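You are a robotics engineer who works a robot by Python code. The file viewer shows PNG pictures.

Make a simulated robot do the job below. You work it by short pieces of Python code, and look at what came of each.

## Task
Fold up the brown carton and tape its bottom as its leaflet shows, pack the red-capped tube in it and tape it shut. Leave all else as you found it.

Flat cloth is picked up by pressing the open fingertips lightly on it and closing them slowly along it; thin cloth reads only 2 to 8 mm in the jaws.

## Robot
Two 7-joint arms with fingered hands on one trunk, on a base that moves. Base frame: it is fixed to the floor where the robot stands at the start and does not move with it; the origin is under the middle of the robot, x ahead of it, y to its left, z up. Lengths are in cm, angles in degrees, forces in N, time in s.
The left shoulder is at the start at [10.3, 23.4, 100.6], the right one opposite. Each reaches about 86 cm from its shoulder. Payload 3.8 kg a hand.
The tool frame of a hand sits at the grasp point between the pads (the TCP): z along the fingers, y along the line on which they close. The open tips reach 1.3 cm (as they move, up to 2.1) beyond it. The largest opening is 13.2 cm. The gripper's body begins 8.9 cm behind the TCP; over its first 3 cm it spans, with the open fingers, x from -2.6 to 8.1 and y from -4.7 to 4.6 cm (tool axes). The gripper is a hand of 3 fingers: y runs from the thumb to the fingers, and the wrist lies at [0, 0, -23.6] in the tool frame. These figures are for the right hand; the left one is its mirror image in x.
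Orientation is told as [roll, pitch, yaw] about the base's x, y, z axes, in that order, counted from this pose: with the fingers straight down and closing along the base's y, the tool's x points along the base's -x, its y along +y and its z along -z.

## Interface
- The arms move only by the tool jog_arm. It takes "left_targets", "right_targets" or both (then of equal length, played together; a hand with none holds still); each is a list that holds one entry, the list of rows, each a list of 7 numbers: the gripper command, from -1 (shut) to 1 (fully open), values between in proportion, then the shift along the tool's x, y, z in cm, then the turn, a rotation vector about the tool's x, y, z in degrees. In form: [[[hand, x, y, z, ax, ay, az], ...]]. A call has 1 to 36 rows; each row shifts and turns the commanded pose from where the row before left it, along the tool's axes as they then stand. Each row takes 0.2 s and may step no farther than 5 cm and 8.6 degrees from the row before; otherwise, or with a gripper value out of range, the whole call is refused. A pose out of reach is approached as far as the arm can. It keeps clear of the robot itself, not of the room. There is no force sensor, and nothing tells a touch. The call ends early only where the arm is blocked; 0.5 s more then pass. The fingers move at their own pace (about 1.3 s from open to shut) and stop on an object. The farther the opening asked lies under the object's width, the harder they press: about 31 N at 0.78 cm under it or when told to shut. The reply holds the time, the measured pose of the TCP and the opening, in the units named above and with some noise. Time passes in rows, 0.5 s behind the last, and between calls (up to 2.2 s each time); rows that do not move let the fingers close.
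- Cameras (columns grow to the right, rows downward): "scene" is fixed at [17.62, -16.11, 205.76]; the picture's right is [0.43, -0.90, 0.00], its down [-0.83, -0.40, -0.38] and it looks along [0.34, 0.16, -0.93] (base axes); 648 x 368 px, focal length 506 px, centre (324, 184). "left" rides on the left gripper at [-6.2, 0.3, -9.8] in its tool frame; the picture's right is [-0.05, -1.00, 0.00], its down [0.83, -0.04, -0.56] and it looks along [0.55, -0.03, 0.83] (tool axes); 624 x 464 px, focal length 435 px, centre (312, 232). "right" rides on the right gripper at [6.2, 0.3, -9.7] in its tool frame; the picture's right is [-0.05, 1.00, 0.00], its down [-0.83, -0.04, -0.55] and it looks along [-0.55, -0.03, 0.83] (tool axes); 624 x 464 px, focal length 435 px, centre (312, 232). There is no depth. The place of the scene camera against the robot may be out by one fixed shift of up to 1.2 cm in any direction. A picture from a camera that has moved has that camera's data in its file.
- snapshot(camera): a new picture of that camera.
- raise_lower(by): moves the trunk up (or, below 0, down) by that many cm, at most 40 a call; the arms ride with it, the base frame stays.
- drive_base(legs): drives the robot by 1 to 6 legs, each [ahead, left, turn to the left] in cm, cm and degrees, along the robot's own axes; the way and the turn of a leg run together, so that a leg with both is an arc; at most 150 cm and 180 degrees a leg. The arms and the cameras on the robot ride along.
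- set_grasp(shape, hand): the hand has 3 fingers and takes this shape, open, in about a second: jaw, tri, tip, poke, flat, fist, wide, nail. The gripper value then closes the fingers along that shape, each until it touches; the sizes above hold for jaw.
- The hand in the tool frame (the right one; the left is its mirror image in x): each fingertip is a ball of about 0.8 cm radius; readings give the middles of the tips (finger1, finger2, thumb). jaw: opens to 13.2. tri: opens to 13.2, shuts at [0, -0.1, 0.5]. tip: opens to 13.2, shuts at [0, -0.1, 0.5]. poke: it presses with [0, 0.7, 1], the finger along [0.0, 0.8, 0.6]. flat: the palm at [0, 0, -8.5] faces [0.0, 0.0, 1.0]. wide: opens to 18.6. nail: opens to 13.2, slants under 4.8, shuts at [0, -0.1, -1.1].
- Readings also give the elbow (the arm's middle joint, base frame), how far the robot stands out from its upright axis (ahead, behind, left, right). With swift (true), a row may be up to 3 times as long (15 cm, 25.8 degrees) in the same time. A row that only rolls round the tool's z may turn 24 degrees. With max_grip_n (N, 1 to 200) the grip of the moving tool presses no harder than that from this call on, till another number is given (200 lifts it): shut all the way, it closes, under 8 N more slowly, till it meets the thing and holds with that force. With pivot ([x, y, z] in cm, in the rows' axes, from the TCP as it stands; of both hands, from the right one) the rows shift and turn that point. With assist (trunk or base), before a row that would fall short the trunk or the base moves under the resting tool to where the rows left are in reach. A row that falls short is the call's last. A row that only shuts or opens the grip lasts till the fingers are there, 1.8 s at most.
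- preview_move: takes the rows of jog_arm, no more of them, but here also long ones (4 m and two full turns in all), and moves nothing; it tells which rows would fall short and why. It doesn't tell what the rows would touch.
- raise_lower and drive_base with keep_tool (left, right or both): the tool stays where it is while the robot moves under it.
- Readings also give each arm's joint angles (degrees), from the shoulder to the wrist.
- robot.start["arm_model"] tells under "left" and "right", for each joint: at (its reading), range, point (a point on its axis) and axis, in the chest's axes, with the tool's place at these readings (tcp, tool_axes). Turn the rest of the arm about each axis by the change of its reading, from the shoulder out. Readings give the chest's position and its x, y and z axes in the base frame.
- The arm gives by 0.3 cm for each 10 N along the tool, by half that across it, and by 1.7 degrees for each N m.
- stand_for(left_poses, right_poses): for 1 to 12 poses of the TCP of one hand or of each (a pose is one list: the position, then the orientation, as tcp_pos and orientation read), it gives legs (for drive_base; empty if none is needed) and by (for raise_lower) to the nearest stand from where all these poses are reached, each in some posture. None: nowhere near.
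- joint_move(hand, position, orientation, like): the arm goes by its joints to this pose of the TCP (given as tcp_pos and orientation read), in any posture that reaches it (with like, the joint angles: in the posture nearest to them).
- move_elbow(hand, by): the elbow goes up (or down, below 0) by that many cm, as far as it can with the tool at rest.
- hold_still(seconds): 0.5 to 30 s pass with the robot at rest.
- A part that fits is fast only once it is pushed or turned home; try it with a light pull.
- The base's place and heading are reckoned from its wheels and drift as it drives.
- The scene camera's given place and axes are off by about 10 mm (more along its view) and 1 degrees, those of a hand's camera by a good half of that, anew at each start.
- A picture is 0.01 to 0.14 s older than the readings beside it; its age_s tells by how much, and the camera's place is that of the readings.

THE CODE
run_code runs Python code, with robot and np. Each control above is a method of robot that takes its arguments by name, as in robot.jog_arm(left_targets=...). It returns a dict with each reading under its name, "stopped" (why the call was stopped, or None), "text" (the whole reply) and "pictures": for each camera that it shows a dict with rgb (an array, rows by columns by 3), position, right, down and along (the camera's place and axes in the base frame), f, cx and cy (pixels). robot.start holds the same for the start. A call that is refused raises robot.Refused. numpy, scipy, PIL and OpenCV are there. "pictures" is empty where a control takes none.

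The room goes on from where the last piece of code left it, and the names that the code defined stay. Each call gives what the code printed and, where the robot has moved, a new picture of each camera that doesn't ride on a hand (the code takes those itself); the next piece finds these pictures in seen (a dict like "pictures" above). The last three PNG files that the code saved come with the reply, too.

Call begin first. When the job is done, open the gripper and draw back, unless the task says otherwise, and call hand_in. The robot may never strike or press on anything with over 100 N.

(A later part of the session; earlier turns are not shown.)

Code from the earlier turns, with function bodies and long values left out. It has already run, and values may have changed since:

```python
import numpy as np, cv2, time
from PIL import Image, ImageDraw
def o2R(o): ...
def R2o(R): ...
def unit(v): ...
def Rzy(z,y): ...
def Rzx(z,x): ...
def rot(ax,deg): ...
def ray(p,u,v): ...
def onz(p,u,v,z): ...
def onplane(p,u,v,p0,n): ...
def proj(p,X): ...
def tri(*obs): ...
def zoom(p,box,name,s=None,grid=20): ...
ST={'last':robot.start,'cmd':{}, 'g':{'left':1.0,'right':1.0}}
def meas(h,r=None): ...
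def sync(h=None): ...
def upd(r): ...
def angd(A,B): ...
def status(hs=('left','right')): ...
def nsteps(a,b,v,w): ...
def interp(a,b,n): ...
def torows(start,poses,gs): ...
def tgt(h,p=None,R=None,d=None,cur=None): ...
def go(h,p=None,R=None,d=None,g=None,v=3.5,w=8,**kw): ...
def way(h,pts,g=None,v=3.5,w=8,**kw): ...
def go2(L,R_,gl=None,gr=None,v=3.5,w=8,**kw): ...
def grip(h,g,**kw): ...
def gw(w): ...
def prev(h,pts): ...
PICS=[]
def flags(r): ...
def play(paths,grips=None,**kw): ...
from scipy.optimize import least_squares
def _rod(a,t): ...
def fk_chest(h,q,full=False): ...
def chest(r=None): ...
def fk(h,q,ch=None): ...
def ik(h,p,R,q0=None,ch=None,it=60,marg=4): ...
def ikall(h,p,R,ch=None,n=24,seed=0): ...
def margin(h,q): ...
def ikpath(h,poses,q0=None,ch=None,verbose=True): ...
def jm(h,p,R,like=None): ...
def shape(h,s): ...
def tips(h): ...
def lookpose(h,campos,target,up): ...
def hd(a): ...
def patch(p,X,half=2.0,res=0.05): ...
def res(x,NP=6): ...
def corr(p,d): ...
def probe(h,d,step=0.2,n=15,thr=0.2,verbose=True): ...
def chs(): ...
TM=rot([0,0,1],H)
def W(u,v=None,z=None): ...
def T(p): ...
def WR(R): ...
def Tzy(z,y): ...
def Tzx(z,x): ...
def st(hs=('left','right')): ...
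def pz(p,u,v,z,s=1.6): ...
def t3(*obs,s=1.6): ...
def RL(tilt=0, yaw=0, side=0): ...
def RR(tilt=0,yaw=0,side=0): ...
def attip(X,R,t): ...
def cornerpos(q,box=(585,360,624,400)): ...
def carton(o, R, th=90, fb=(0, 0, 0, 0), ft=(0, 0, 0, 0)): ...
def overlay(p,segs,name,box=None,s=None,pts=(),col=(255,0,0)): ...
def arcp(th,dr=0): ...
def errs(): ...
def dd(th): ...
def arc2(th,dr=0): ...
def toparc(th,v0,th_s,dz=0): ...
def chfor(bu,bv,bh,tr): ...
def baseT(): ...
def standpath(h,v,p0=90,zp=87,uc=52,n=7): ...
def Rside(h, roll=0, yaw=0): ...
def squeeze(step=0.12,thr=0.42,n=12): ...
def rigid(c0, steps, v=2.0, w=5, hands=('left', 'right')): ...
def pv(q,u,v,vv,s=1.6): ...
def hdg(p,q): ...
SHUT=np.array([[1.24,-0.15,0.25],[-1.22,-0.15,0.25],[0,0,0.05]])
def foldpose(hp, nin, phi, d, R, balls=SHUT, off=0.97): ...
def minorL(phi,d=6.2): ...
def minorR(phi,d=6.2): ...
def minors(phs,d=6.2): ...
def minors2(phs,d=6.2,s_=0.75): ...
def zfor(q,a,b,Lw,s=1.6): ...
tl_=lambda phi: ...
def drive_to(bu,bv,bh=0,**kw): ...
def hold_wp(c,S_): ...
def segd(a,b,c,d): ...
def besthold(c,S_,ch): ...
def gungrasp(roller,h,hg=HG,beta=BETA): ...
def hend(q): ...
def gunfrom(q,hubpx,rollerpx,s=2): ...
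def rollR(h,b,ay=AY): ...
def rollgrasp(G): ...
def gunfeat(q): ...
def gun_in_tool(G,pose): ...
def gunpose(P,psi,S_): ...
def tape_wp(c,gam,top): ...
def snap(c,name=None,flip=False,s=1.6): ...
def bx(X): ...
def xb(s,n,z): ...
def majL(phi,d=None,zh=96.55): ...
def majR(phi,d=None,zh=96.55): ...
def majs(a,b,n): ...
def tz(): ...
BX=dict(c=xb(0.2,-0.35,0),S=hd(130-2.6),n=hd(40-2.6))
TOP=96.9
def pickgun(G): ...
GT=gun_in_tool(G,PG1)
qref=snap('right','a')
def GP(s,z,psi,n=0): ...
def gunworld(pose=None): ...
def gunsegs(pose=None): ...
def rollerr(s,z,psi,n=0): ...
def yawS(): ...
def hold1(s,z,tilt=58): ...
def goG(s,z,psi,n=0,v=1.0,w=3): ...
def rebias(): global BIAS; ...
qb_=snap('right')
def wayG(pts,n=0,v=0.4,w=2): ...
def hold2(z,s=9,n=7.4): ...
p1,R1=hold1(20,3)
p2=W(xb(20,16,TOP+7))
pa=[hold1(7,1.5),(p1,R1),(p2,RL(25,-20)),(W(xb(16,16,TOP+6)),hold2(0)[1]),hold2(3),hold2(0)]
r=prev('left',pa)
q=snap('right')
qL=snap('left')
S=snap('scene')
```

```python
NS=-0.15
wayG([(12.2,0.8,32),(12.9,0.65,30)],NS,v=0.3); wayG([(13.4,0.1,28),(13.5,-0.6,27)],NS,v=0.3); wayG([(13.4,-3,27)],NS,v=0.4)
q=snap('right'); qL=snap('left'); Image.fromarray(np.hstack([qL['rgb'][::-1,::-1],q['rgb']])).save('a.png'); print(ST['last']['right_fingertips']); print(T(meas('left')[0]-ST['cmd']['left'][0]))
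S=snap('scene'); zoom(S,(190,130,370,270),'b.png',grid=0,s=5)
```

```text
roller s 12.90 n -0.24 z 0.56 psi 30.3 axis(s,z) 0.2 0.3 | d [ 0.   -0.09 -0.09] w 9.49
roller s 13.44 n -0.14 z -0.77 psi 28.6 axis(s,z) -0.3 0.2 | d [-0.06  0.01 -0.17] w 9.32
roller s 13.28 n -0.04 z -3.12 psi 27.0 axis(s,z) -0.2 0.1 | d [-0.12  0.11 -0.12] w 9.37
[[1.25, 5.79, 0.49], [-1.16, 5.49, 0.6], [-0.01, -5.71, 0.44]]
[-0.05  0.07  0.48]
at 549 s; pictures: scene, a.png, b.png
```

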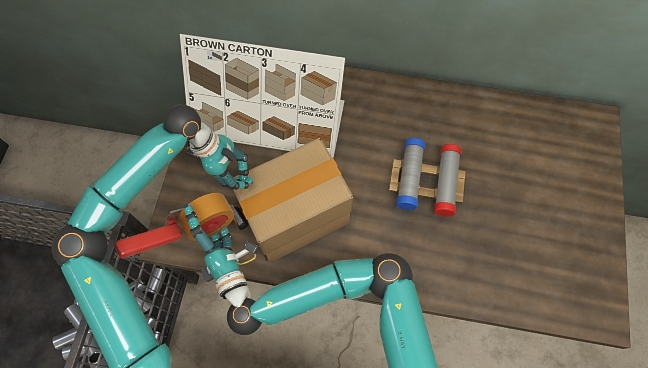

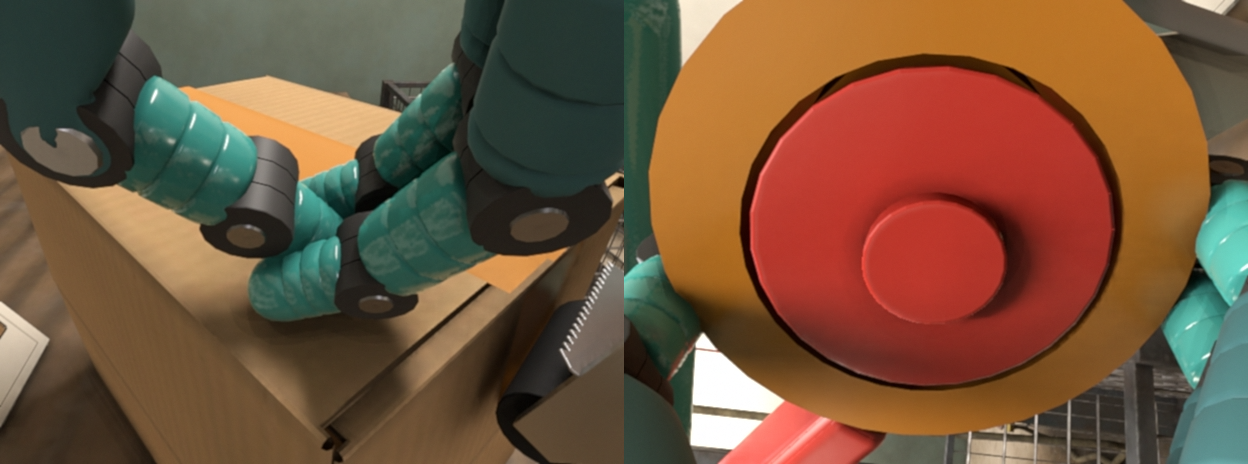

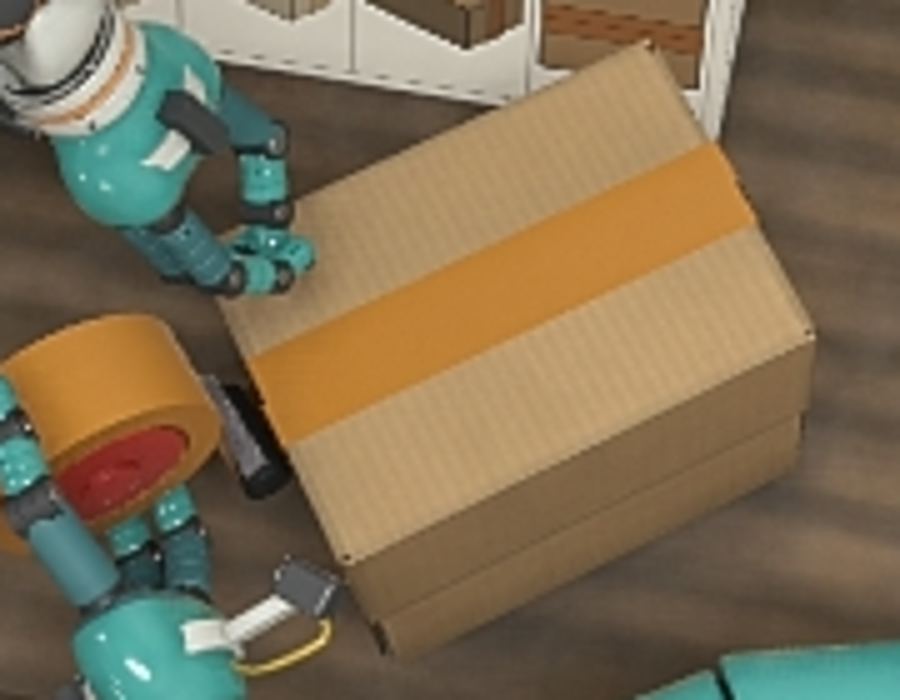

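```python
src11=r'''
def camintool(q):
    p,R=q['pose']; c=dict(q); c['position']=R.T@(q['position']-p)
    for k in ('right','down','along'): c[k]=R.T@q[k]
    return c
def corepts(q):
    a=cv2.GaussianBlur(q['rgb'],(3,3),0).astype(float); r,g,b=a[...,0],a[...,1],a[...,2]
    red=((r>g+25)&(g-b<0.22*(r-b))&(r>70)).astype(np.uint8); org=((r>b+25)&(g-b>0.33*(r-b))&(r>60)).astype(np.uint8)
    red=cv2.morphologyEx(red,cv2.MORPH_OPEN,np.ones((5,5)))
    n,lab,stt,cen=cv2.connectedComponentsWithStats(red); k=1+np.argmax(stt[1:,4]); c=cv2.findContours((lab==k).astype(np.uint8),cv2.RETR_EXTERNAL,cv2.CHAIN_APPROX_NONE)[0][0][:,0]
    cx,cy=c.mean(0); inner=[];outer=[]
    for t in np.linspace(0,2*np.pi,72,endpoint=False):
        rr=np.arange(90,330,0.5); x=cx+rr*np.cos(t); y=cy+rr*np.sin(t)*0.85; ok=(x>1)&(x<622)&(y>1)&(y<462); x,y=x[ok],y[ok]
        o=org[y.round().astype(int),x.round().astype(int)]>0
        run=np.convolve(o,np.ones(40),'valid')>=40
        if not run.any(): continue
        i=np.argmax(run); inner.append((x[i]+.5,y[i]+.5)); j=i+np.argmin(o[i:]) if not o[i:].all() else None
        if j: outer.append((x[j]+.5,y[j]+.5))
    return np.array(inner),np.array(outer)
def fitroll(q,x0=None,rad=(3.72,5.45)):
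    c=camintool(q); inner,outer=corepts(q)
    def res(x,rad=rad):
        nrm=unit([x[3],x[4],1]); out=[]
        for P,r in ((inner,rad[0]),(outer,rad[1])):
            D=c['along']+np.outer((P[:,0]-312)/c['f'],c['right'])+np.outer((P[:,1]-232)/c['f'],c['down'])
            X=c['position']+D*(((x[:3]-c['position'])@nrm)/(D@nrm))[:,None]; out.append(np.linalg.norm(X-x[:3],axis=1)-r)
        return np.concatenate(out)
    s=least_squares(res,[0,0,-3,0,0],loss='cauchy',f_scale=0.03); r=res(s.x)
    return s.x,np.median(r[:len(inner)]),np.median(r[len(inner):]),np.median(abs(r)),len(inner),len(outer)
'''
open('h11.py','w').write(src11); exec(src11)
for nm,q_ in (('ref',qref),('start',qb_),('top',PICS[-6]),('now',q)):
    if q_['cam']=='right': x,*e=fitroll(q_); print(nm,x[:3],np.degrees(x[3:]),np.round(e,3))
overlay(qL,gunsegs(),'a.png',(0,0,312,300),s=3); overlay(S,gunsegs(),'b.png',(160,170,290,290),s=6)
```

```text
ref [ 0.14 -0.09 -3.27] [-0.11  0.22] [ 0.01 -0.01  0.04 72.   52.  ]
start [ 0.37  0.05 -3.01] [-0.31 -0.83] [ 0.01 -0.    0.03 62.   45.  ]
top [ 0.28 -0.26 -3.24] [-0.56 -1.03] [ 0.01 -0.01  0.03 72.   62.  ]
now [ 0.88 -0.02 -3.21] [-5.79 -1.6 ] [ 0.02 -0.03  0.03 72.   53.  ]
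at 549 s; pictures: a.png, b.png
```

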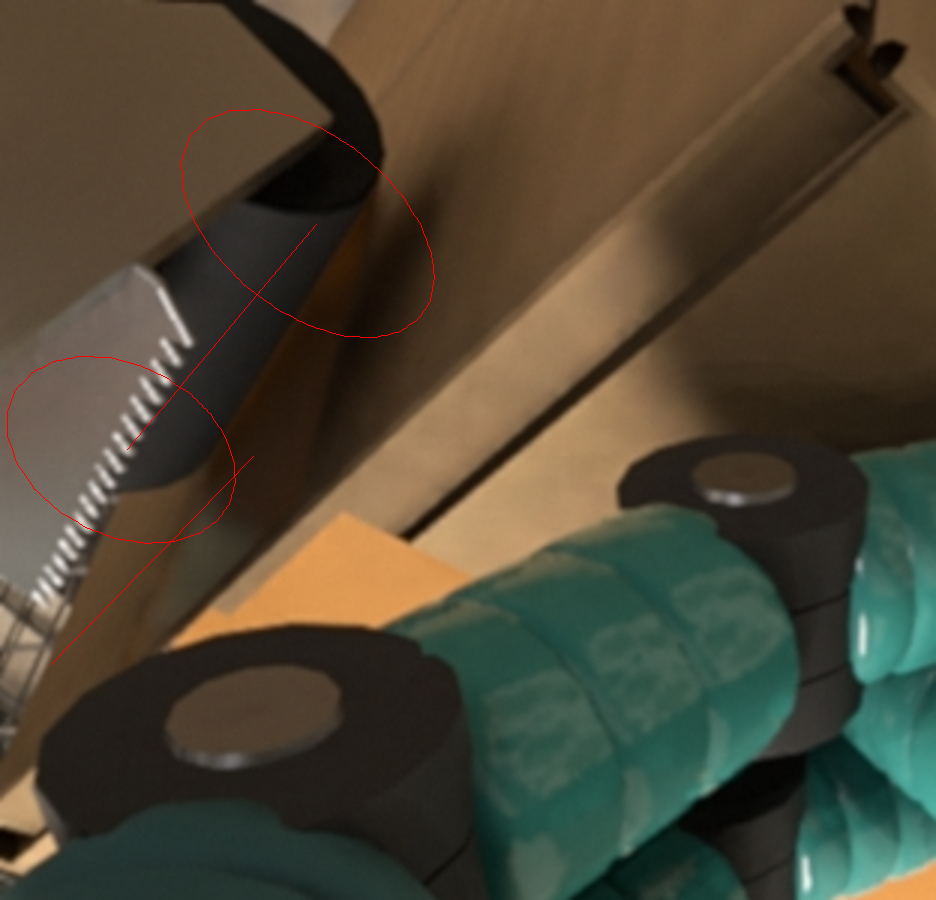

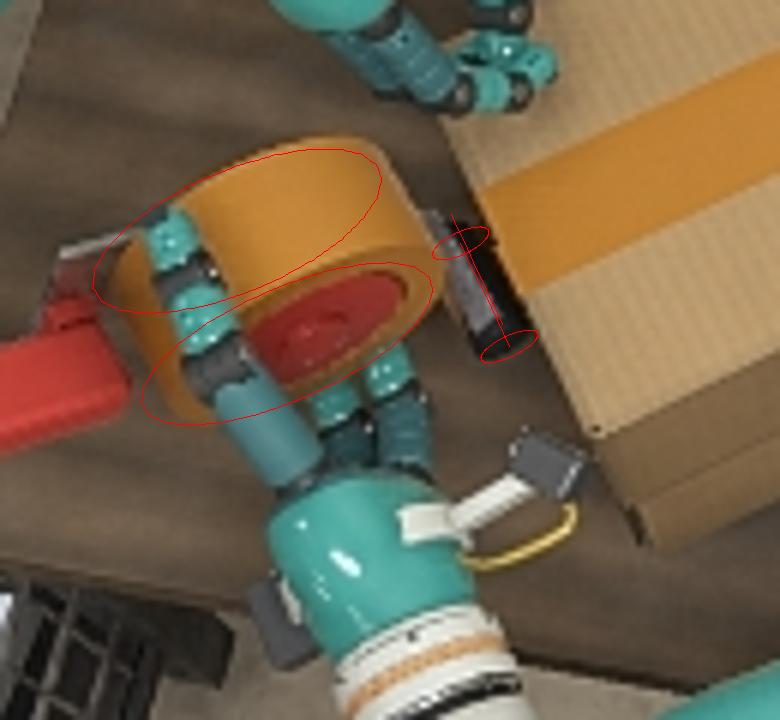

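```python
src12=r'''
def handle_ang(q,x,show=None):
    # rectify the handle's top plane, then read where the handle's leading edge runs
    c=camintool(q); nrm=unit([x[3],x[4],1]); ex=unit(np.cross([0,1,0],nrm)); ey=np.cross(nrm,ex); o=x[:3]+nrm*1.35
    a=cv2.GaussianBlur(q['rgb'],(3,3),0).astype(np.float32); r,g,b=a[...,0],a[...,1],a[...,2]
    red=((r>g+14)&(g-b<0.3*(r-b))&(r>50)).astype(np.float32)
    best=[]
    for ang in np.arange(200,245,0.25):
        t=np.radians(ang); h=ex*np.cos(t)+ey*np.sin(t); bb=np.cross(nrm,h); sc=0
        hs=np.linspace(7.3,11,16)
        for off,sg in ((0.15,1),(0.35,1),(-0.15,-1),(-0.35,-1)):
            P=o+np.outer(hs,h)+bb*(-3.78+off); uv=proj(c,P); ok=(uv[:,0]>0)&(uv[:,0]<623)&(uv[:,1]>0)&(uv[:,1]<463)
            sc+=sg*red[uv[ok,1].astype(int),uv[ok,0].astype(int)].mean() if ok.any() else 0
        best.append((sc,ang))
    m=max(best)[0]; ang=np.mean([a_ for s_,a_ in best if s_>m-0.15]); return ang,m,(ex,ey,nrm)
def gunfit(q):
    x,*e=fitroll(q); ang,m,(ex,ey,nrm)=handle_ang(q,x); t=np.radians(ang+HOFF); h=ex*np.cos(t)+ey*np.sin(t); b=np.cross(nrm,h)
    cen=x[:3]+nrm*2.55; print('roll',cen,'tilt',np.degrees(x[3:]),'ang %.1f q %.2f res %.3f'%(ang+HOFF,m,e[2]))
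    return cen-10.66*h-5.94*b,np.column_stack([h,b,nrm])
'''
open('h12.py','w').write(src12); exec(src12); HOFF=0
GT0=GT; print(GT0[0],np.degrees(np.arctan2(GT0[1][1,0],GT0[1][0,0]))%360)
for q_ in (qref,qb_,PICS[-6],q): print(gunfit(q_)[0])
```

```text
[ 4.16 11.48 -0.57] 222.1183965030466
roll [ 0.14 -0.08 -0.72] tilt [-0.11  0.22] ang 219.9 q 2.00 res 0.044
[ 4.51 11.31 -0.76]
roll [ 0.36  0.01 -0.46] tilt [-0.31 -0.83] ang 230.5 q 2.00 res 0.026
[ 2.56 12.02 -0.28]
roll [ 0.26 -0.31 -0.69] tilt [-0.56 -1.03] ang 221.2 q 2.00 res 0.029
[ 4.36 11.19 -0.45]
roll [ 0.63 -0.09 -0.68] tilt [-5.79 -1.6 ] ang 225.4 q 2.00 res 0.028
[ 3.84 11.66 -0.02]
at 549 s; pictures: none, as the robot has not moved
```

```python
HOFF=2.2; GT=gunfit(q); print(GT[0]); print(rollerr(13.4,-3,27))
print('wall top edge',bx(pz(qL,845,10,96.45,3)),bx(pz(qL,500,350,96.45,3)),bx(pz(qL,160,640,96.45,3)),'tape corner',bx(pz(qL,343,512,96.9,3)))
def szp(x,y,z=96.9): return bx(pz(S,190+x/5,130+y/5,z,1))
print('scene corners',szp(648,41),szp(816,338),szp(347,563),'tape',szp(715,141),szp(757,224),szp(250,360),szp(293,443))
overlay(qL,gunsegs(),'a.png',(0,0,312,300),s=3)
```

```text
roll [ 0.63 -0.09 -0.68] tilt [-5.79 -1.6 ] ang 227.6 q 2.00 res 0.028
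[ 3.39 11.78 -0.07]
roller s 13.95 n 0.46 z -3.62 psi 32.7 axis(s,z) 6.0 -0.3 | d [ 0.55  0.46 -0.62]
wall top edge [12.37  8.91 96.45] [12.27  4.91 96.45] [12.45 -1.5  96.45] tape corner [12.34  2.67 96.9 ]
scene corners [-12.31   8.91  96.9 ] [-12.16  -8.57  96.9 ] [11.76 -8.3  96.9 ] tape [-12.7    2.59  96.9 ] [-12.44  -2.19  96.9 ] [11.72  2.7  96.9 ] [11.6  -1.96 96.9 ]
at 549 s; pictures: a.png
```

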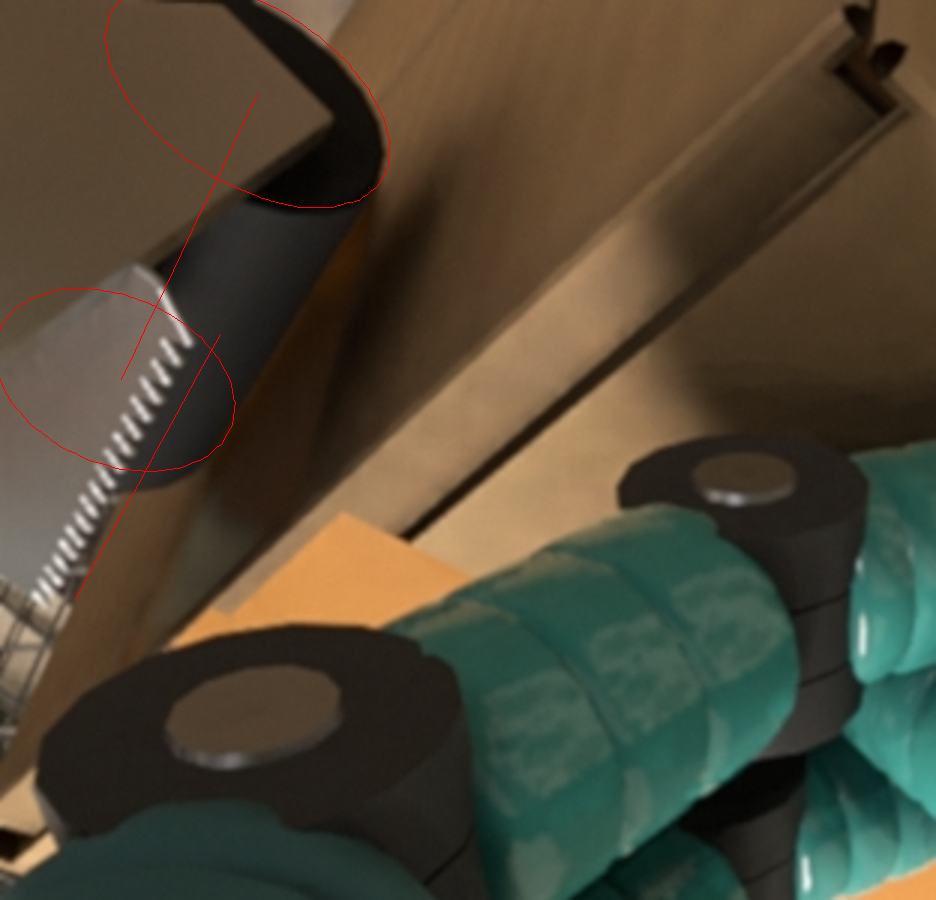

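```python
NS=0.25
wayG([(14.0,-3.7,30)],NS,v=0.3,w=1.5)
for s_ in (13.6,13.35): wayG([(s_,-3.8,28)],NS,v=0.3)
q=snap('right'); g_=gunfit(q); print(g_[0])
qL=snap('left'); overlay(qL,gunsegs(),'a.png',(0,0,312,300),s=3)
```

```text
roller s 13.94 n 0.17 z -3.70 psi 30.0 axis(s,z) 0.1 0.1 | d [-0.06 -0.08 -0.  ] w 9.38
roller s 13.65 n 0.24 z -3.88 psi 28.2 axis(s,z) 0.1 -0.0 | d [ 0.05 -0.01 -0.08] w 9.38
roller s 13.59 n 0.06 z -3.93 psi 28.5 axis(s,z) 0.1 -0.1 | d [ 0.24 -0.19 -0.13] w 9.38
roll [ 0.73  0.03 -0.45] tilt [-4.79 -1.89] ang 227.2 q 2.00 res 0.026
[ 3.57 11.89  0.18]
at 555 s; pictures: scene, a.png
```

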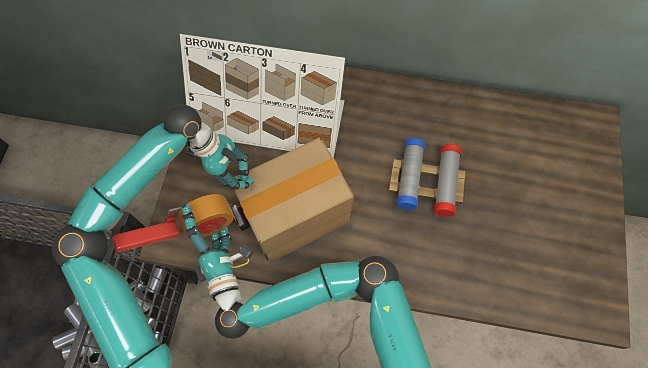

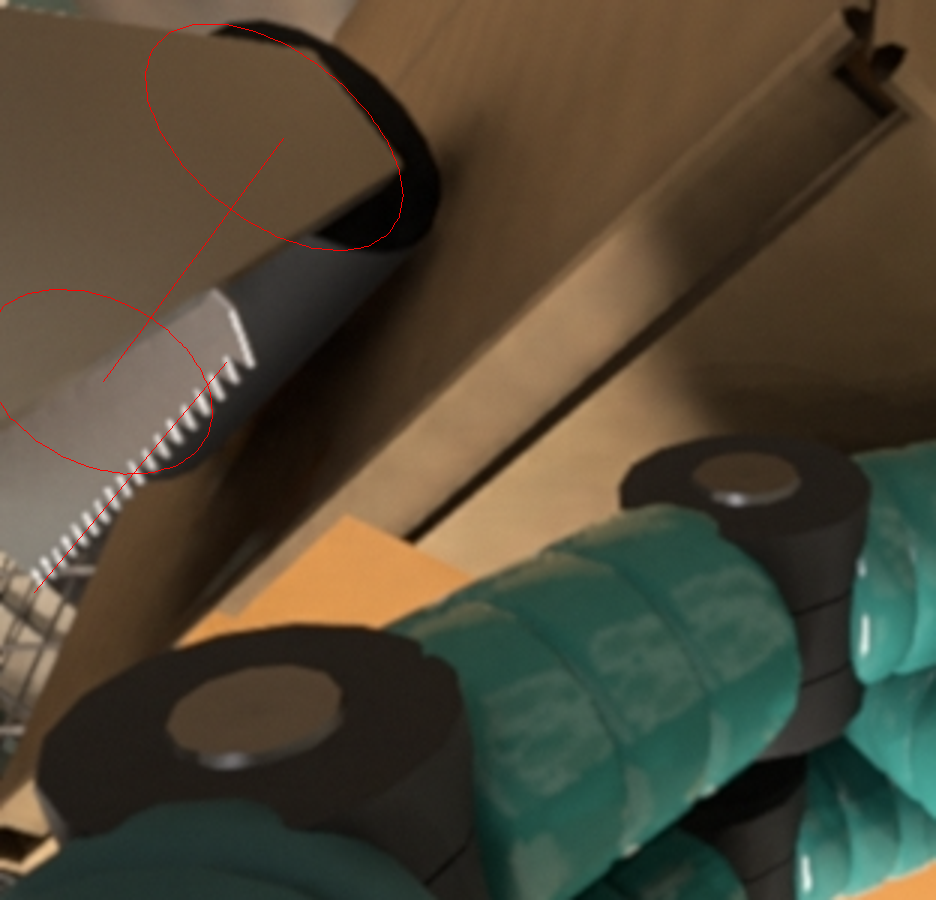

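```python
import inspect,glob
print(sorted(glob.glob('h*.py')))
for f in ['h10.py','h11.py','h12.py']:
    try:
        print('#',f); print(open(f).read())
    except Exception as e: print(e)
st()
q=snap('left','a.png'); q2=snap('right','b.png'); q3=snap('scene','c.png')
```

```text
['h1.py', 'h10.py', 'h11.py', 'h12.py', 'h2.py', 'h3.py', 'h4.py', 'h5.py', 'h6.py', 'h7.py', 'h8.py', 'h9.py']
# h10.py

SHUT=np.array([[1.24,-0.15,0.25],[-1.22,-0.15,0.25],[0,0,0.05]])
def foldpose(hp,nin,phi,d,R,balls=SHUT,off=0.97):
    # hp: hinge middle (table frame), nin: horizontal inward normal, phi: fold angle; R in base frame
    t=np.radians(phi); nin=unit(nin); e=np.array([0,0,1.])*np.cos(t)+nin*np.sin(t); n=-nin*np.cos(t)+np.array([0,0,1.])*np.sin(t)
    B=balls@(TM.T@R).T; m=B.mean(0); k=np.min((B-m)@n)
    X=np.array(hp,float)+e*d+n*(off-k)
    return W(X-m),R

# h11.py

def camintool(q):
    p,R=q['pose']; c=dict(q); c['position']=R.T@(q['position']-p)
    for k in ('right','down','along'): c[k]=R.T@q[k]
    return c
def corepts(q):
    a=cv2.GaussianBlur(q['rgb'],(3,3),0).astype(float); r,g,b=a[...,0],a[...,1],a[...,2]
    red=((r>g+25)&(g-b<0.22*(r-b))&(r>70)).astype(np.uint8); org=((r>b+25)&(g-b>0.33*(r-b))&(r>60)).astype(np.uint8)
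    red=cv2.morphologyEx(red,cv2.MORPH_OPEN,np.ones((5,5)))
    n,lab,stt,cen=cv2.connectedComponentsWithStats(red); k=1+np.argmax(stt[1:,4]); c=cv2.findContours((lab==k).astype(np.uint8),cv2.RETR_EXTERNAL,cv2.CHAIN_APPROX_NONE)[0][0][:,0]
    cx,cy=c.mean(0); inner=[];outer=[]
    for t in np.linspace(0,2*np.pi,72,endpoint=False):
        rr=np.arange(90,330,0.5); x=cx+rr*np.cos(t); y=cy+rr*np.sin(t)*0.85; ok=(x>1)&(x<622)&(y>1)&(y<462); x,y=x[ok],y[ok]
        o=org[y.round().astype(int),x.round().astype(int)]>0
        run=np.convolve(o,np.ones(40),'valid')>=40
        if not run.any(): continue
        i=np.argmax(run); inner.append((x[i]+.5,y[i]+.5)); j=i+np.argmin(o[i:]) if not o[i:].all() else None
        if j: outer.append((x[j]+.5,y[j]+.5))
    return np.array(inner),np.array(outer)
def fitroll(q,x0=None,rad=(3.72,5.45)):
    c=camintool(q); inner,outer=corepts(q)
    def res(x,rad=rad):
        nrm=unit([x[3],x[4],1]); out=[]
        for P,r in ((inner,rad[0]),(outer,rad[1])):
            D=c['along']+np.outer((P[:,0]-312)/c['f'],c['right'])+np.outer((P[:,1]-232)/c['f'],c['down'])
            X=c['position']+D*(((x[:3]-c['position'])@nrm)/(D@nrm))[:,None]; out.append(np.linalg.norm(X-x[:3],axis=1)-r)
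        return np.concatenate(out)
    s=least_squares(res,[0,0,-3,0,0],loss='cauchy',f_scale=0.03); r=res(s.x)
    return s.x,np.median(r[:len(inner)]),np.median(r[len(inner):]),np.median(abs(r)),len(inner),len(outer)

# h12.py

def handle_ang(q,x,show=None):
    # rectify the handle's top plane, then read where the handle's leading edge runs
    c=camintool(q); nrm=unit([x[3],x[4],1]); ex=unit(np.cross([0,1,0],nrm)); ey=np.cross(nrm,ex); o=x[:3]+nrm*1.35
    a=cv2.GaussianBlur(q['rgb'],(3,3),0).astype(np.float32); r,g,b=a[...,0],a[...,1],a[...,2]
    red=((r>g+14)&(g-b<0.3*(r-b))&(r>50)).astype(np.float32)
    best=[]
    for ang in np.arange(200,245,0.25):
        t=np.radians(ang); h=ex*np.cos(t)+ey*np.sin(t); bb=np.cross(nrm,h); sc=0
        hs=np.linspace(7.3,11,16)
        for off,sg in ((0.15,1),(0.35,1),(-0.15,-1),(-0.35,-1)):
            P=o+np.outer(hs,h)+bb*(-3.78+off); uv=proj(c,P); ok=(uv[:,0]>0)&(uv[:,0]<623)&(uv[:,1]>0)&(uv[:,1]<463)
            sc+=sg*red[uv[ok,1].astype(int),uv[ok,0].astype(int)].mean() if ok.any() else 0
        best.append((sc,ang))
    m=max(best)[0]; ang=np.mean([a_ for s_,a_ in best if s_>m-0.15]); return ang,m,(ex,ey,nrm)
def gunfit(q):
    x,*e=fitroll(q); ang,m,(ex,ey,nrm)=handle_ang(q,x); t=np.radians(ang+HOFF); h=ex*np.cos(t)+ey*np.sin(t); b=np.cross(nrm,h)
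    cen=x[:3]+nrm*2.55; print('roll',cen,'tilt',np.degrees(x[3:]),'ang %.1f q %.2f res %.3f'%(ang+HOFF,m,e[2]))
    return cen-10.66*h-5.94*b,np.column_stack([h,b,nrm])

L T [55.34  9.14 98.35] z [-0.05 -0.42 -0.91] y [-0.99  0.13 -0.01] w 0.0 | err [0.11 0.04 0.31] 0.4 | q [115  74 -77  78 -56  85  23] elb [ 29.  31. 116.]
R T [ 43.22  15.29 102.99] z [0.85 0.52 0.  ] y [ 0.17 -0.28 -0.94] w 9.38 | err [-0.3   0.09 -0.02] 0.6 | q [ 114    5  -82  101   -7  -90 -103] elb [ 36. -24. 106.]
at 559 s; pictures: a.png.png, b.png.png, c.png.png
```

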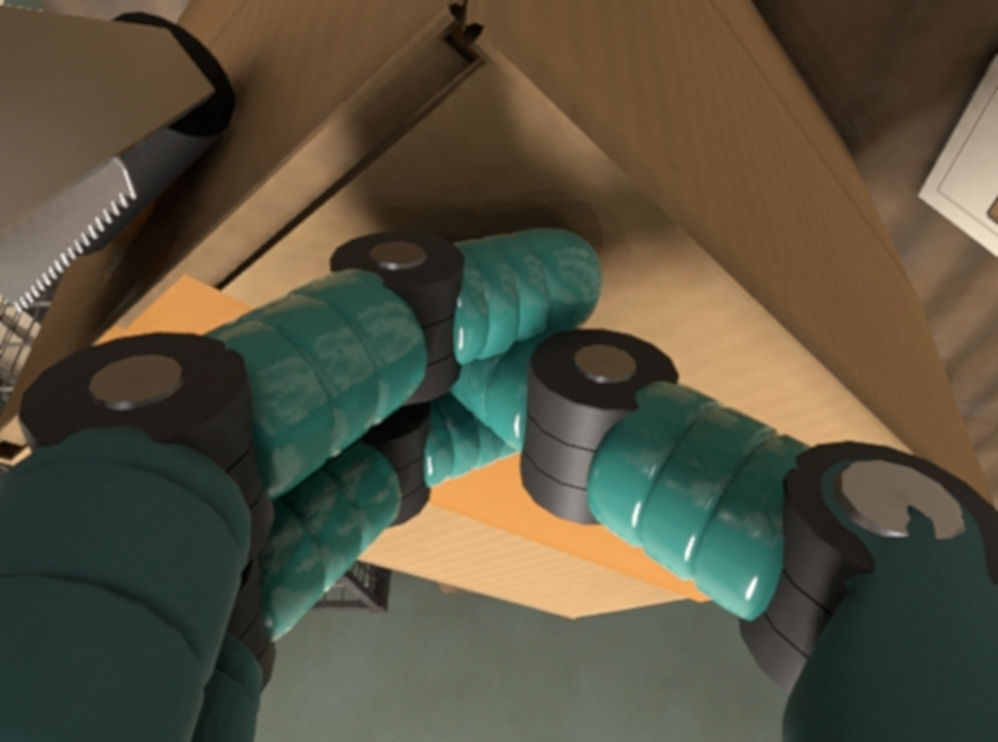

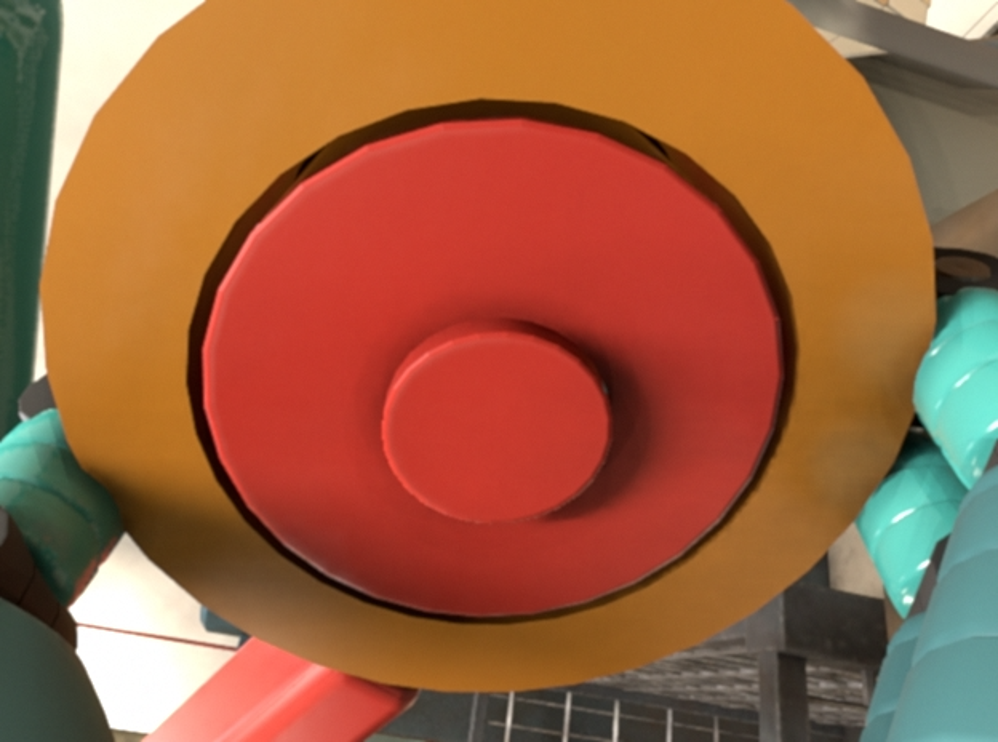

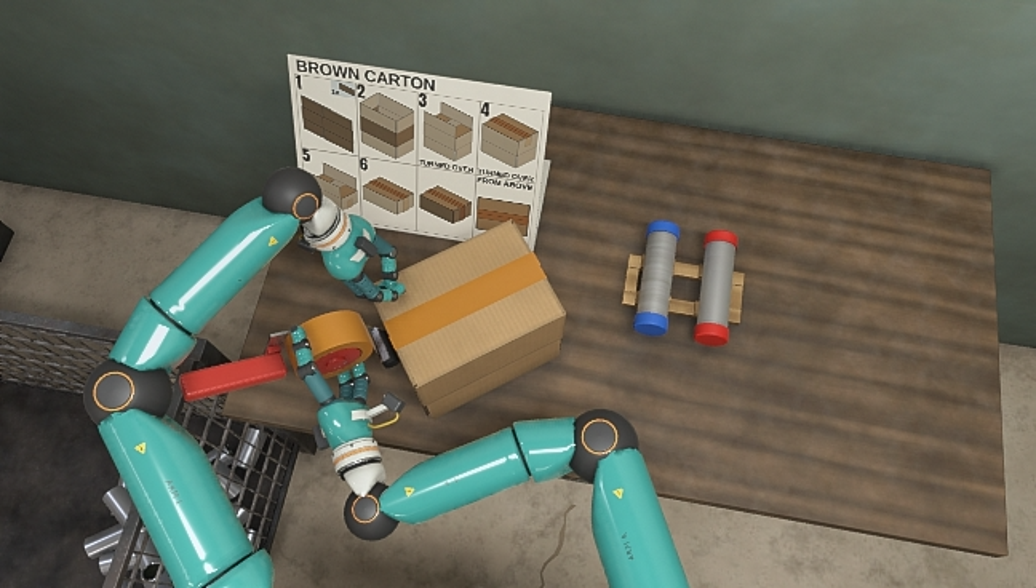

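```python
import types
srcs=''.join(open(f).read() for f in glob.glob('h*.py'))
out=[]
for k,v in list(globals().items()):
    if isinstance(v,types.FunctionType) and ('def '+k+'(') not in srcs:
        if k=='tl_': break
        try: s=inspect.getsource(v)
        except Exception as e: s='%s%s  names=%s'%(k,inspect.signature(v),v.__code__.co_names)
        out.append(s)
s=''.join(out); print(len(s)); print(s[:7500])
```

```text
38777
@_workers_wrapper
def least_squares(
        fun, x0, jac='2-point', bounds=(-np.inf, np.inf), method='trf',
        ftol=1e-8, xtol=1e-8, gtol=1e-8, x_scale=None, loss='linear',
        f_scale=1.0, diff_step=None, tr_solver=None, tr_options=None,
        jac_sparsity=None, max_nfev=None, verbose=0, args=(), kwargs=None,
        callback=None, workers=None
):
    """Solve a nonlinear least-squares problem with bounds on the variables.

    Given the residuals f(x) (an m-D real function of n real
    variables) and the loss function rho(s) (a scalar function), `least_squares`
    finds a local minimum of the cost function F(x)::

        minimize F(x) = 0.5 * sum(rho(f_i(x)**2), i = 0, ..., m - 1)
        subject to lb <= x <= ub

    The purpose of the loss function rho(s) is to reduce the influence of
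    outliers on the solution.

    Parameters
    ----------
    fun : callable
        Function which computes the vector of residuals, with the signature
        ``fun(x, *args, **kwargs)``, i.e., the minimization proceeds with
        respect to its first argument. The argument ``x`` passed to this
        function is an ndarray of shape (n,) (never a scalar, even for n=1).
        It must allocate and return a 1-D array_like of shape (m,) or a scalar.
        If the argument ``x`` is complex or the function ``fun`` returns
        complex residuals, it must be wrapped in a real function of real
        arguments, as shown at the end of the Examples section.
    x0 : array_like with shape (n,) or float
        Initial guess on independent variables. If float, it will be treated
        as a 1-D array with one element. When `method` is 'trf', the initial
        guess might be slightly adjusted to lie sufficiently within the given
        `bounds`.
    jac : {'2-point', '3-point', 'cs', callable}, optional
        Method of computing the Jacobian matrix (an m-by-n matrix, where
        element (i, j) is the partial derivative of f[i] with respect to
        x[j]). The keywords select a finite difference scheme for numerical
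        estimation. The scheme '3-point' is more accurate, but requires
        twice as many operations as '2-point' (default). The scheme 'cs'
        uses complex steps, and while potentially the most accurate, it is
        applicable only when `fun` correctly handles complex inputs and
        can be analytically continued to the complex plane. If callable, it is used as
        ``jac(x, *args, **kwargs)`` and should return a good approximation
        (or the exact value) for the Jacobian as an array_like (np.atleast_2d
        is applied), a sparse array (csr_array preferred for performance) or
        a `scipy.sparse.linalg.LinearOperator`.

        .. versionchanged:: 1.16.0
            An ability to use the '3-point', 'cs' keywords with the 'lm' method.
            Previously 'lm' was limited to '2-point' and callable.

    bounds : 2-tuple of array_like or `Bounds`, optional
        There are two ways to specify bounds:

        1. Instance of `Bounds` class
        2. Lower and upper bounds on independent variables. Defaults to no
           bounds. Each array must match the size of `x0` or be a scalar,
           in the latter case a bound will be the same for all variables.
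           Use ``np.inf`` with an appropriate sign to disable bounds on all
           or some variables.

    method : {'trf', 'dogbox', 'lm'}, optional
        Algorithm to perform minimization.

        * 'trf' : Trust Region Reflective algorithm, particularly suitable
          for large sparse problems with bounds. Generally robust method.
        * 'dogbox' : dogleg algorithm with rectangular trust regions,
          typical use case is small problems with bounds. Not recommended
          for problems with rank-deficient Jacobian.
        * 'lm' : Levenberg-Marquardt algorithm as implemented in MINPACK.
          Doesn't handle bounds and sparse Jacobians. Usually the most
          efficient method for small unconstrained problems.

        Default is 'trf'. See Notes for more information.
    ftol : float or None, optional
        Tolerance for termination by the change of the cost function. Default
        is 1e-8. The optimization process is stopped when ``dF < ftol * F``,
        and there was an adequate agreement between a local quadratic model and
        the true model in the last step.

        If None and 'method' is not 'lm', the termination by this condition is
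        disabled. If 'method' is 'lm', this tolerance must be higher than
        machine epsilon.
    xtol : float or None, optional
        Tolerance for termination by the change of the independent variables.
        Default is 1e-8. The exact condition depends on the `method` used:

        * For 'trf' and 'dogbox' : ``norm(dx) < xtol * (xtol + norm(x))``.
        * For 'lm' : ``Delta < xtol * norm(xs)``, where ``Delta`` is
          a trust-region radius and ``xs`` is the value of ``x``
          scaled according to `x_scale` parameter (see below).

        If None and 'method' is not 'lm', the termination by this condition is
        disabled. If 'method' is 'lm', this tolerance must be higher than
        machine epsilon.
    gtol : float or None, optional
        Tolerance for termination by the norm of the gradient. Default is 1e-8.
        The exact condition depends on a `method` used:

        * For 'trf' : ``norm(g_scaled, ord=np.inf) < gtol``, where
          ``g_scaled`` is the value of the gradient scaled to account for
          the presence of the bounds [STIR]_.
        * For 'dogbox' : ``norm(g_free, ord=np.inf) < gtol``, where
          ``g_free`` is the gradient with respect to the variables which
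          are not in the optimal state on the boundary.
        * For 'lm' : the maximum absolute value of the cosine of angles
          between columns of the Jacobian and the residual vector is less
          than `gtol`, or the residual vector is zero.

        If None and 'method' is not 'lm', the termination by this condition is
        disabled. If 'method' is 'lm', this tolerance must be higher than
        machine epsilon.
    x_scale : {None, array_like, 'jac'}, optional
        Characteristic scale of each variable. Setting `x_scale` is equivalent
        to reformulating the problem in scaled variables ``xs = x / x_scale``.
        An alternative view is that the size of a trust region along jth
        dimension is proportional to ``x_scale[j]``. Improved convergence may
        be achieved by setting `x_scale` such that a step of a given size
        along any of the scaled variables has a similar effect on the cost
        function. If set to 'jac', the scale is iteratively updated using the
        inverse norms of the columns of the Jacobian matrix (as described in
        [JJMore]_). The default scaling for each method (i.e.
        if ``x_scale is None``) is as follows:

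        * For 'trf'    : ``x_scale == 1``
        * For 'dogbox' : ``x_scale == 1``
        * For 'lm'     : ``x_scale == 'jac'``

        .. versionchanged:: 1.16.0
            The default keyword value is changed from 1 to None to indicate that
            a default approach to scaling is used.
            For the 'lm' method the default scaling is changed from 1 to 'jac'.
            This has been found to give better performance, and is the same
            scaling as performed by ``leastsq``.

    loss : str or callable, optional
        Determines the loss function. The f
at 559 s; pictures: none, as the robot has not moved
```

```python
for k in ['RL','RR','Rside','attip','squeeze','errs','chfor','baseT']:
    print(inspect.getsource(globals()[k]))
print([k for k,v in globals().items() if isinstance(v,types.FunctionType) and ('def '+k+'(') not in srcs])
print(ST['last']['text'])
print(rollerr(13.35,-3.8,28,NS))
```

```text
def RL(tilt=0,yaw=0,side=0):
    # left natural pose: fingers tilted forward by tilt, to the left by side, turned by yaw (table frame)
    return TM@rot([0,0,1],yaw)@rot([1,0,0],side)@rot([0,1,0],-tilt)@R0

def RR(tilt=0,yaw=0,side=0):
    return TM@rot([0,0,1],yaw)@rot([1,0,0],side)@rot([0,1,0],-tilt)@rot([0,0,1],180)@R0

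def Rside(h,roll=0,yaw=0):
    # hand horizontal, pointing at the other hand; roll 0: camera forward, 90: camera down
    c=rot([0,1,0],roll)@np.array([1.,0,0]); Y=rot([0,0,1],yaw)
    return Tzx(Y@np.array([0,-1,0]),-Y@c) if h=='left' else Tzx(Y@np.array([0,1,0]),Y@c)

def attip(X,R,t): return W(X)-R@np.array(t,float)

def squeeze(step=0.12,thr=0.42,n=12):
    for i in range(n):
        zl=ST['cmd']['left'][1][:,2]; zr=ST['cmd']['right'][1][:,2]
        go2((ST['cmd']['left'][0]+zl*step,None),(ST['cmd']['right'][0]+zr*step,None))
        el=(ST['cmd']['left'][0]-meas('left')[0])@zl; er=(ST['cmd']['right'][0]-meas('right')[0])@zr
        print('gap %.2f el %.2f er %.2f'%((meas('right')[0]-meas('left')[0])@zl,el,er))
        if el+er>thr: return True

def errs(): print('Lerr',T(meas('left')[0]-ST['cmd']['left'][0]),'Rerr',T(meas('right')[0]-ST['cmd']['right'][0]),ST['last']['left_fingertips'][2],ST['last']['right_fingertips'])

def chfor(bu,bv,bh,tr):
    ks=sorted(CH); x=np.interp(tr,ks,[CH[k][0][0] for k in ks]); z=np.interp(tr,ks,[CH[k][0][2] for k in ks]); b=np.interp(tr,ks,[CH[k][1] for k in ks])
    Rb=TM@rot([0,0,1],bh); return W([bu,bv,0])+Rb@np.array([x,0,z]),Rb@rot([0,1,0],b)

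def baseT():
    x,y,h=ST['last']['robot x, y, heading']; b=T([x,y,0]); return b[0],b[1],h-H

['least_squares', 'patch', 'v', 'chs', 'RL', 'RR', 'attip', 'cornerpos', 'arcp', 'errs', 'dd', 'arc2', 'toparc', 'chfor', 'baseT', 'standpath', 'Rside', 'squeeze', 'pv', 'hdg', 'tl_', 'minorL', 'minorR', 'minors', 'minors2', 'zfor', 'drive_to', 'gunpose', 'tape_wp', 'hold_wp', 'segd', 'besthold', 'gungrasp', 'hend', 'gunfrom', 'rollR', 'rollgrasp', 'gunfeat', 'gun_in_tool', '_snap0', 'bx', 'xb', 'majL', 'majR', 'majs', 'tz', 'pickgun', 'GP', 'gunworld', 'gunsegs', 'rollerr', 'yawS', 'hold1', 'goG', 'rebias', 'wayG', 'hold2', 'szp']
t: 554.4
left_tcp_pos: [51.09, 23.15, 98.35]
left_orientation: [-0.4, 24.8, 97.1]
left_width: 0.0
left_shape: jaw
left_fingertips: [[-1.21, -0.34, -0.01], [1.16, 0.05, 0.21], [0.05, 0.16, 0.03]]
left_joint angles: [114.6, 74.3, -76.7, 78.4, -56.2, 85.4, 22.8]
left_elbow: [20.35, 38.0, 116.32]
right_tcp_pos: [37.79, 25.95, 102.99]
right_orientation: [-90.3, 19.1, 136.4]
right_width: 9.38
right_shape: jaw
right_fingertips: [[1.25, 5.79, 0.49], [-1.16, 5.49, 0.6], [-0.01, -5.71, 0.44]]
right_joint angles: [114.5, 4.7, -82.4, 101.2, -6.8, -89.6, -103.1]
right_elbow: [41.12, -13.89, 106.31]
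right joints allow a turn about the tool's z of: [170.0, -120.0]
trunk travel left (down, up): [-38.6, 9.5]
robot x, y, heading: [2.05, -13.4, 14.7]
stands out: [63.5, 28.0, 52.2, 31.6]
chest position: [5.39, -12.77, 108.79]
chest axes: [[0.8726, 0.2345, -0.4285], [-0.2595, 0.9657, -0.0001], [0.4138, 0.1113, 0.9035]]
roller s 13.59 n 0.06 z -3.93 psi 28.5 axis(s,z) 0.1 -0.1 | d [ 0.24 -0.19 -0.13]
at 559 s; pictures: none, as the robot has not moved
```

```python
for z in (-5,-6,-7):
    wayG([(13.35,z,28)],NS)
st()
q=snap('left','a'); zoom(q,(0,0,312,300),'b.png',grid=0)
S=snap('scene'); zoom(S,(180,130,380,290),'c.png',grid=0)
```

```text
roller s 13.54 n 0.21 z -5.21 psi 28.7 axis(s,z) 0.3 -0.1 | d [ 0.19 -0.04 -0.21] w 9.48
roller s 13.50 n 0.17 z -6.02 psi 28.7 axis(s,z) 0.3 -0.1 | d [ 0.15 -0.08 -0.02] w 9.48
roller s 13.45 n 0.19 z -6.96 psi 28.8 axis(s,z) 0.1 -0.3 | d [ 0.1  -0.06  0.04] w 9.42
L T [55.37  9.11 98.34] z [-0.05 -0.42 -0.91] y [-0.99  0.14 -0.01] w 0.0 | err [0.14 0.01 0.3 ] 0.5 | q [114  74 -77  78 -56  85  23] elb [ 29.  31. 116.]
R T [43.46 15.24 99.99] z [0.85 0.52 0.  ] y [ 0.17 -0.28 -0.95] w 9.42 | err [-0.06  0.04  0.18] 0.8 | q [ 112    4  -86  100  -10  -89 -101] elb [ 36. -24. 105.]
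at 566 s; pictures: scene, a.png, b.png, c.png
```

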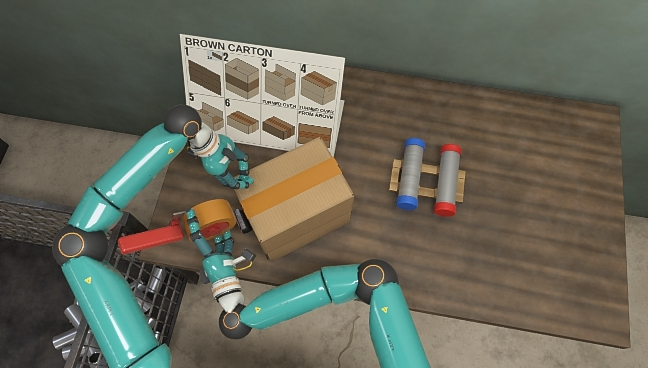

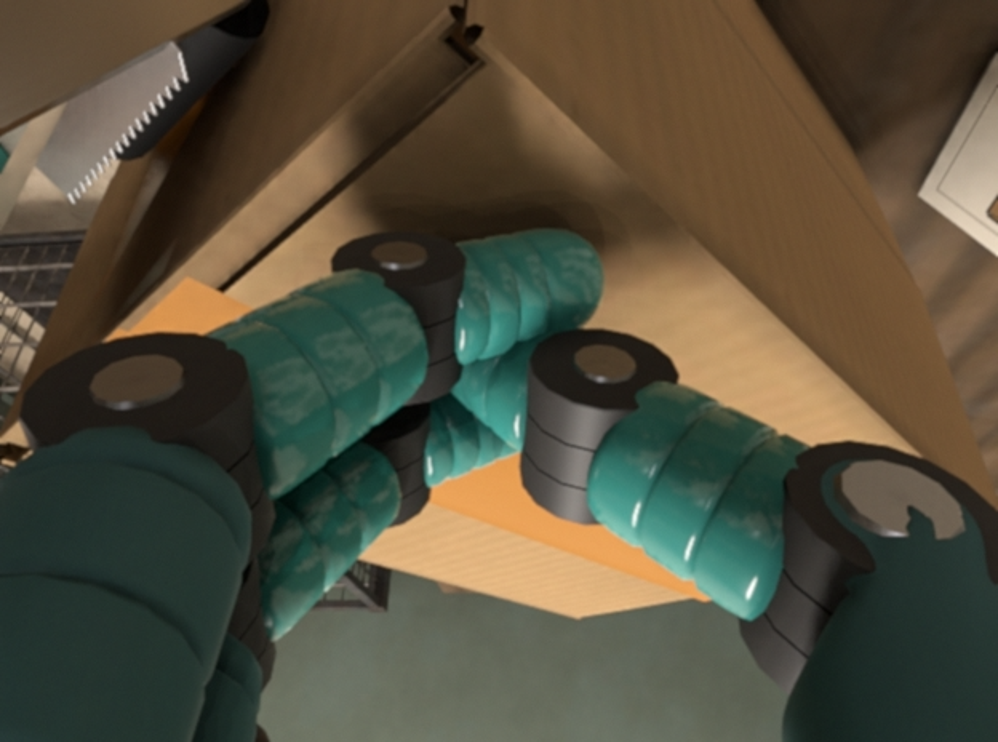

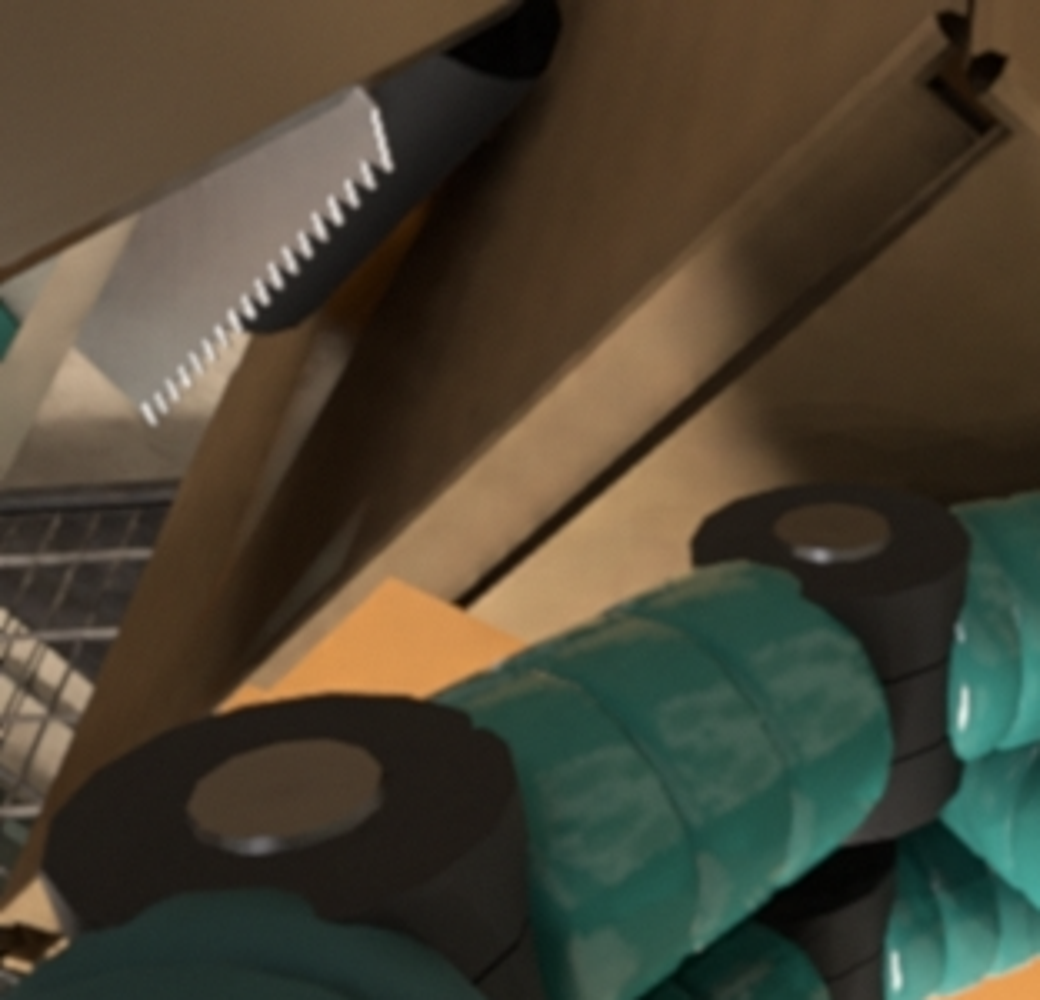

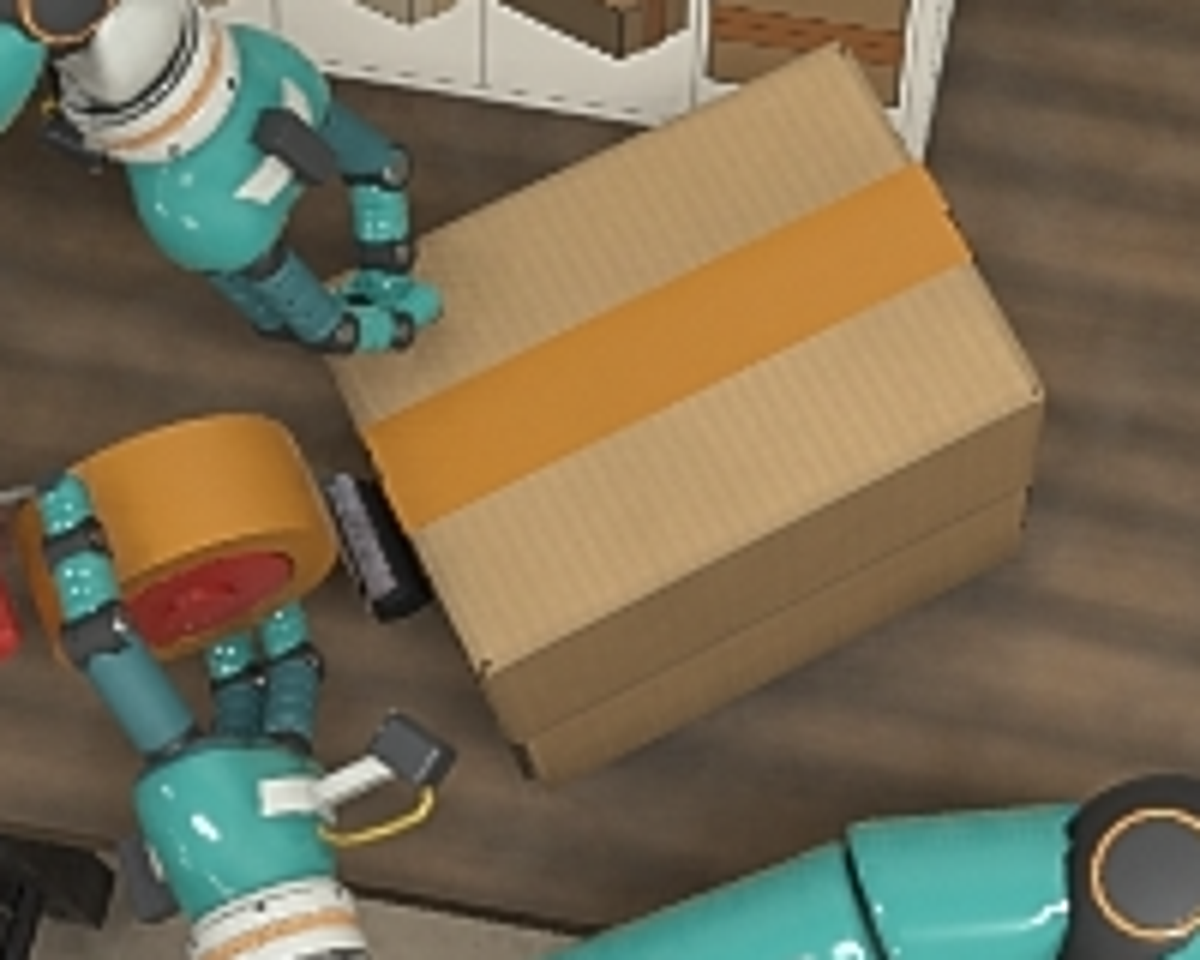

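```python
def bright(q,box,name,gam=0.6,flip=False,s=None):
    x0,y0,x1,y1=box; a=q['rgb'][y0:y1,x0:x1].astype(float)/255; a=(a**gam*255).astype(np.uint8); im=Image.fromarray(a)
    s=s or min(1000/(x1-x0),900/(y1-y0)); im=im.resize((int(im.width*s),int(im.height*s)),Image.BICUBIC)
    if flip: im=im.rotate(180)
    im.save(name)
bright(q,(20,0,220,240),'a.png',0.55,True)
overlay(q,gunsegs(meas('right'))+[(xb(12.35,n_,TOP),xb(12.35,n_,TOP-7)) for n_ in (-2.3,2.7)],'b.png',(0,0,312,300))
```

```text
at 566 s; pictures: a.png, b.png
```

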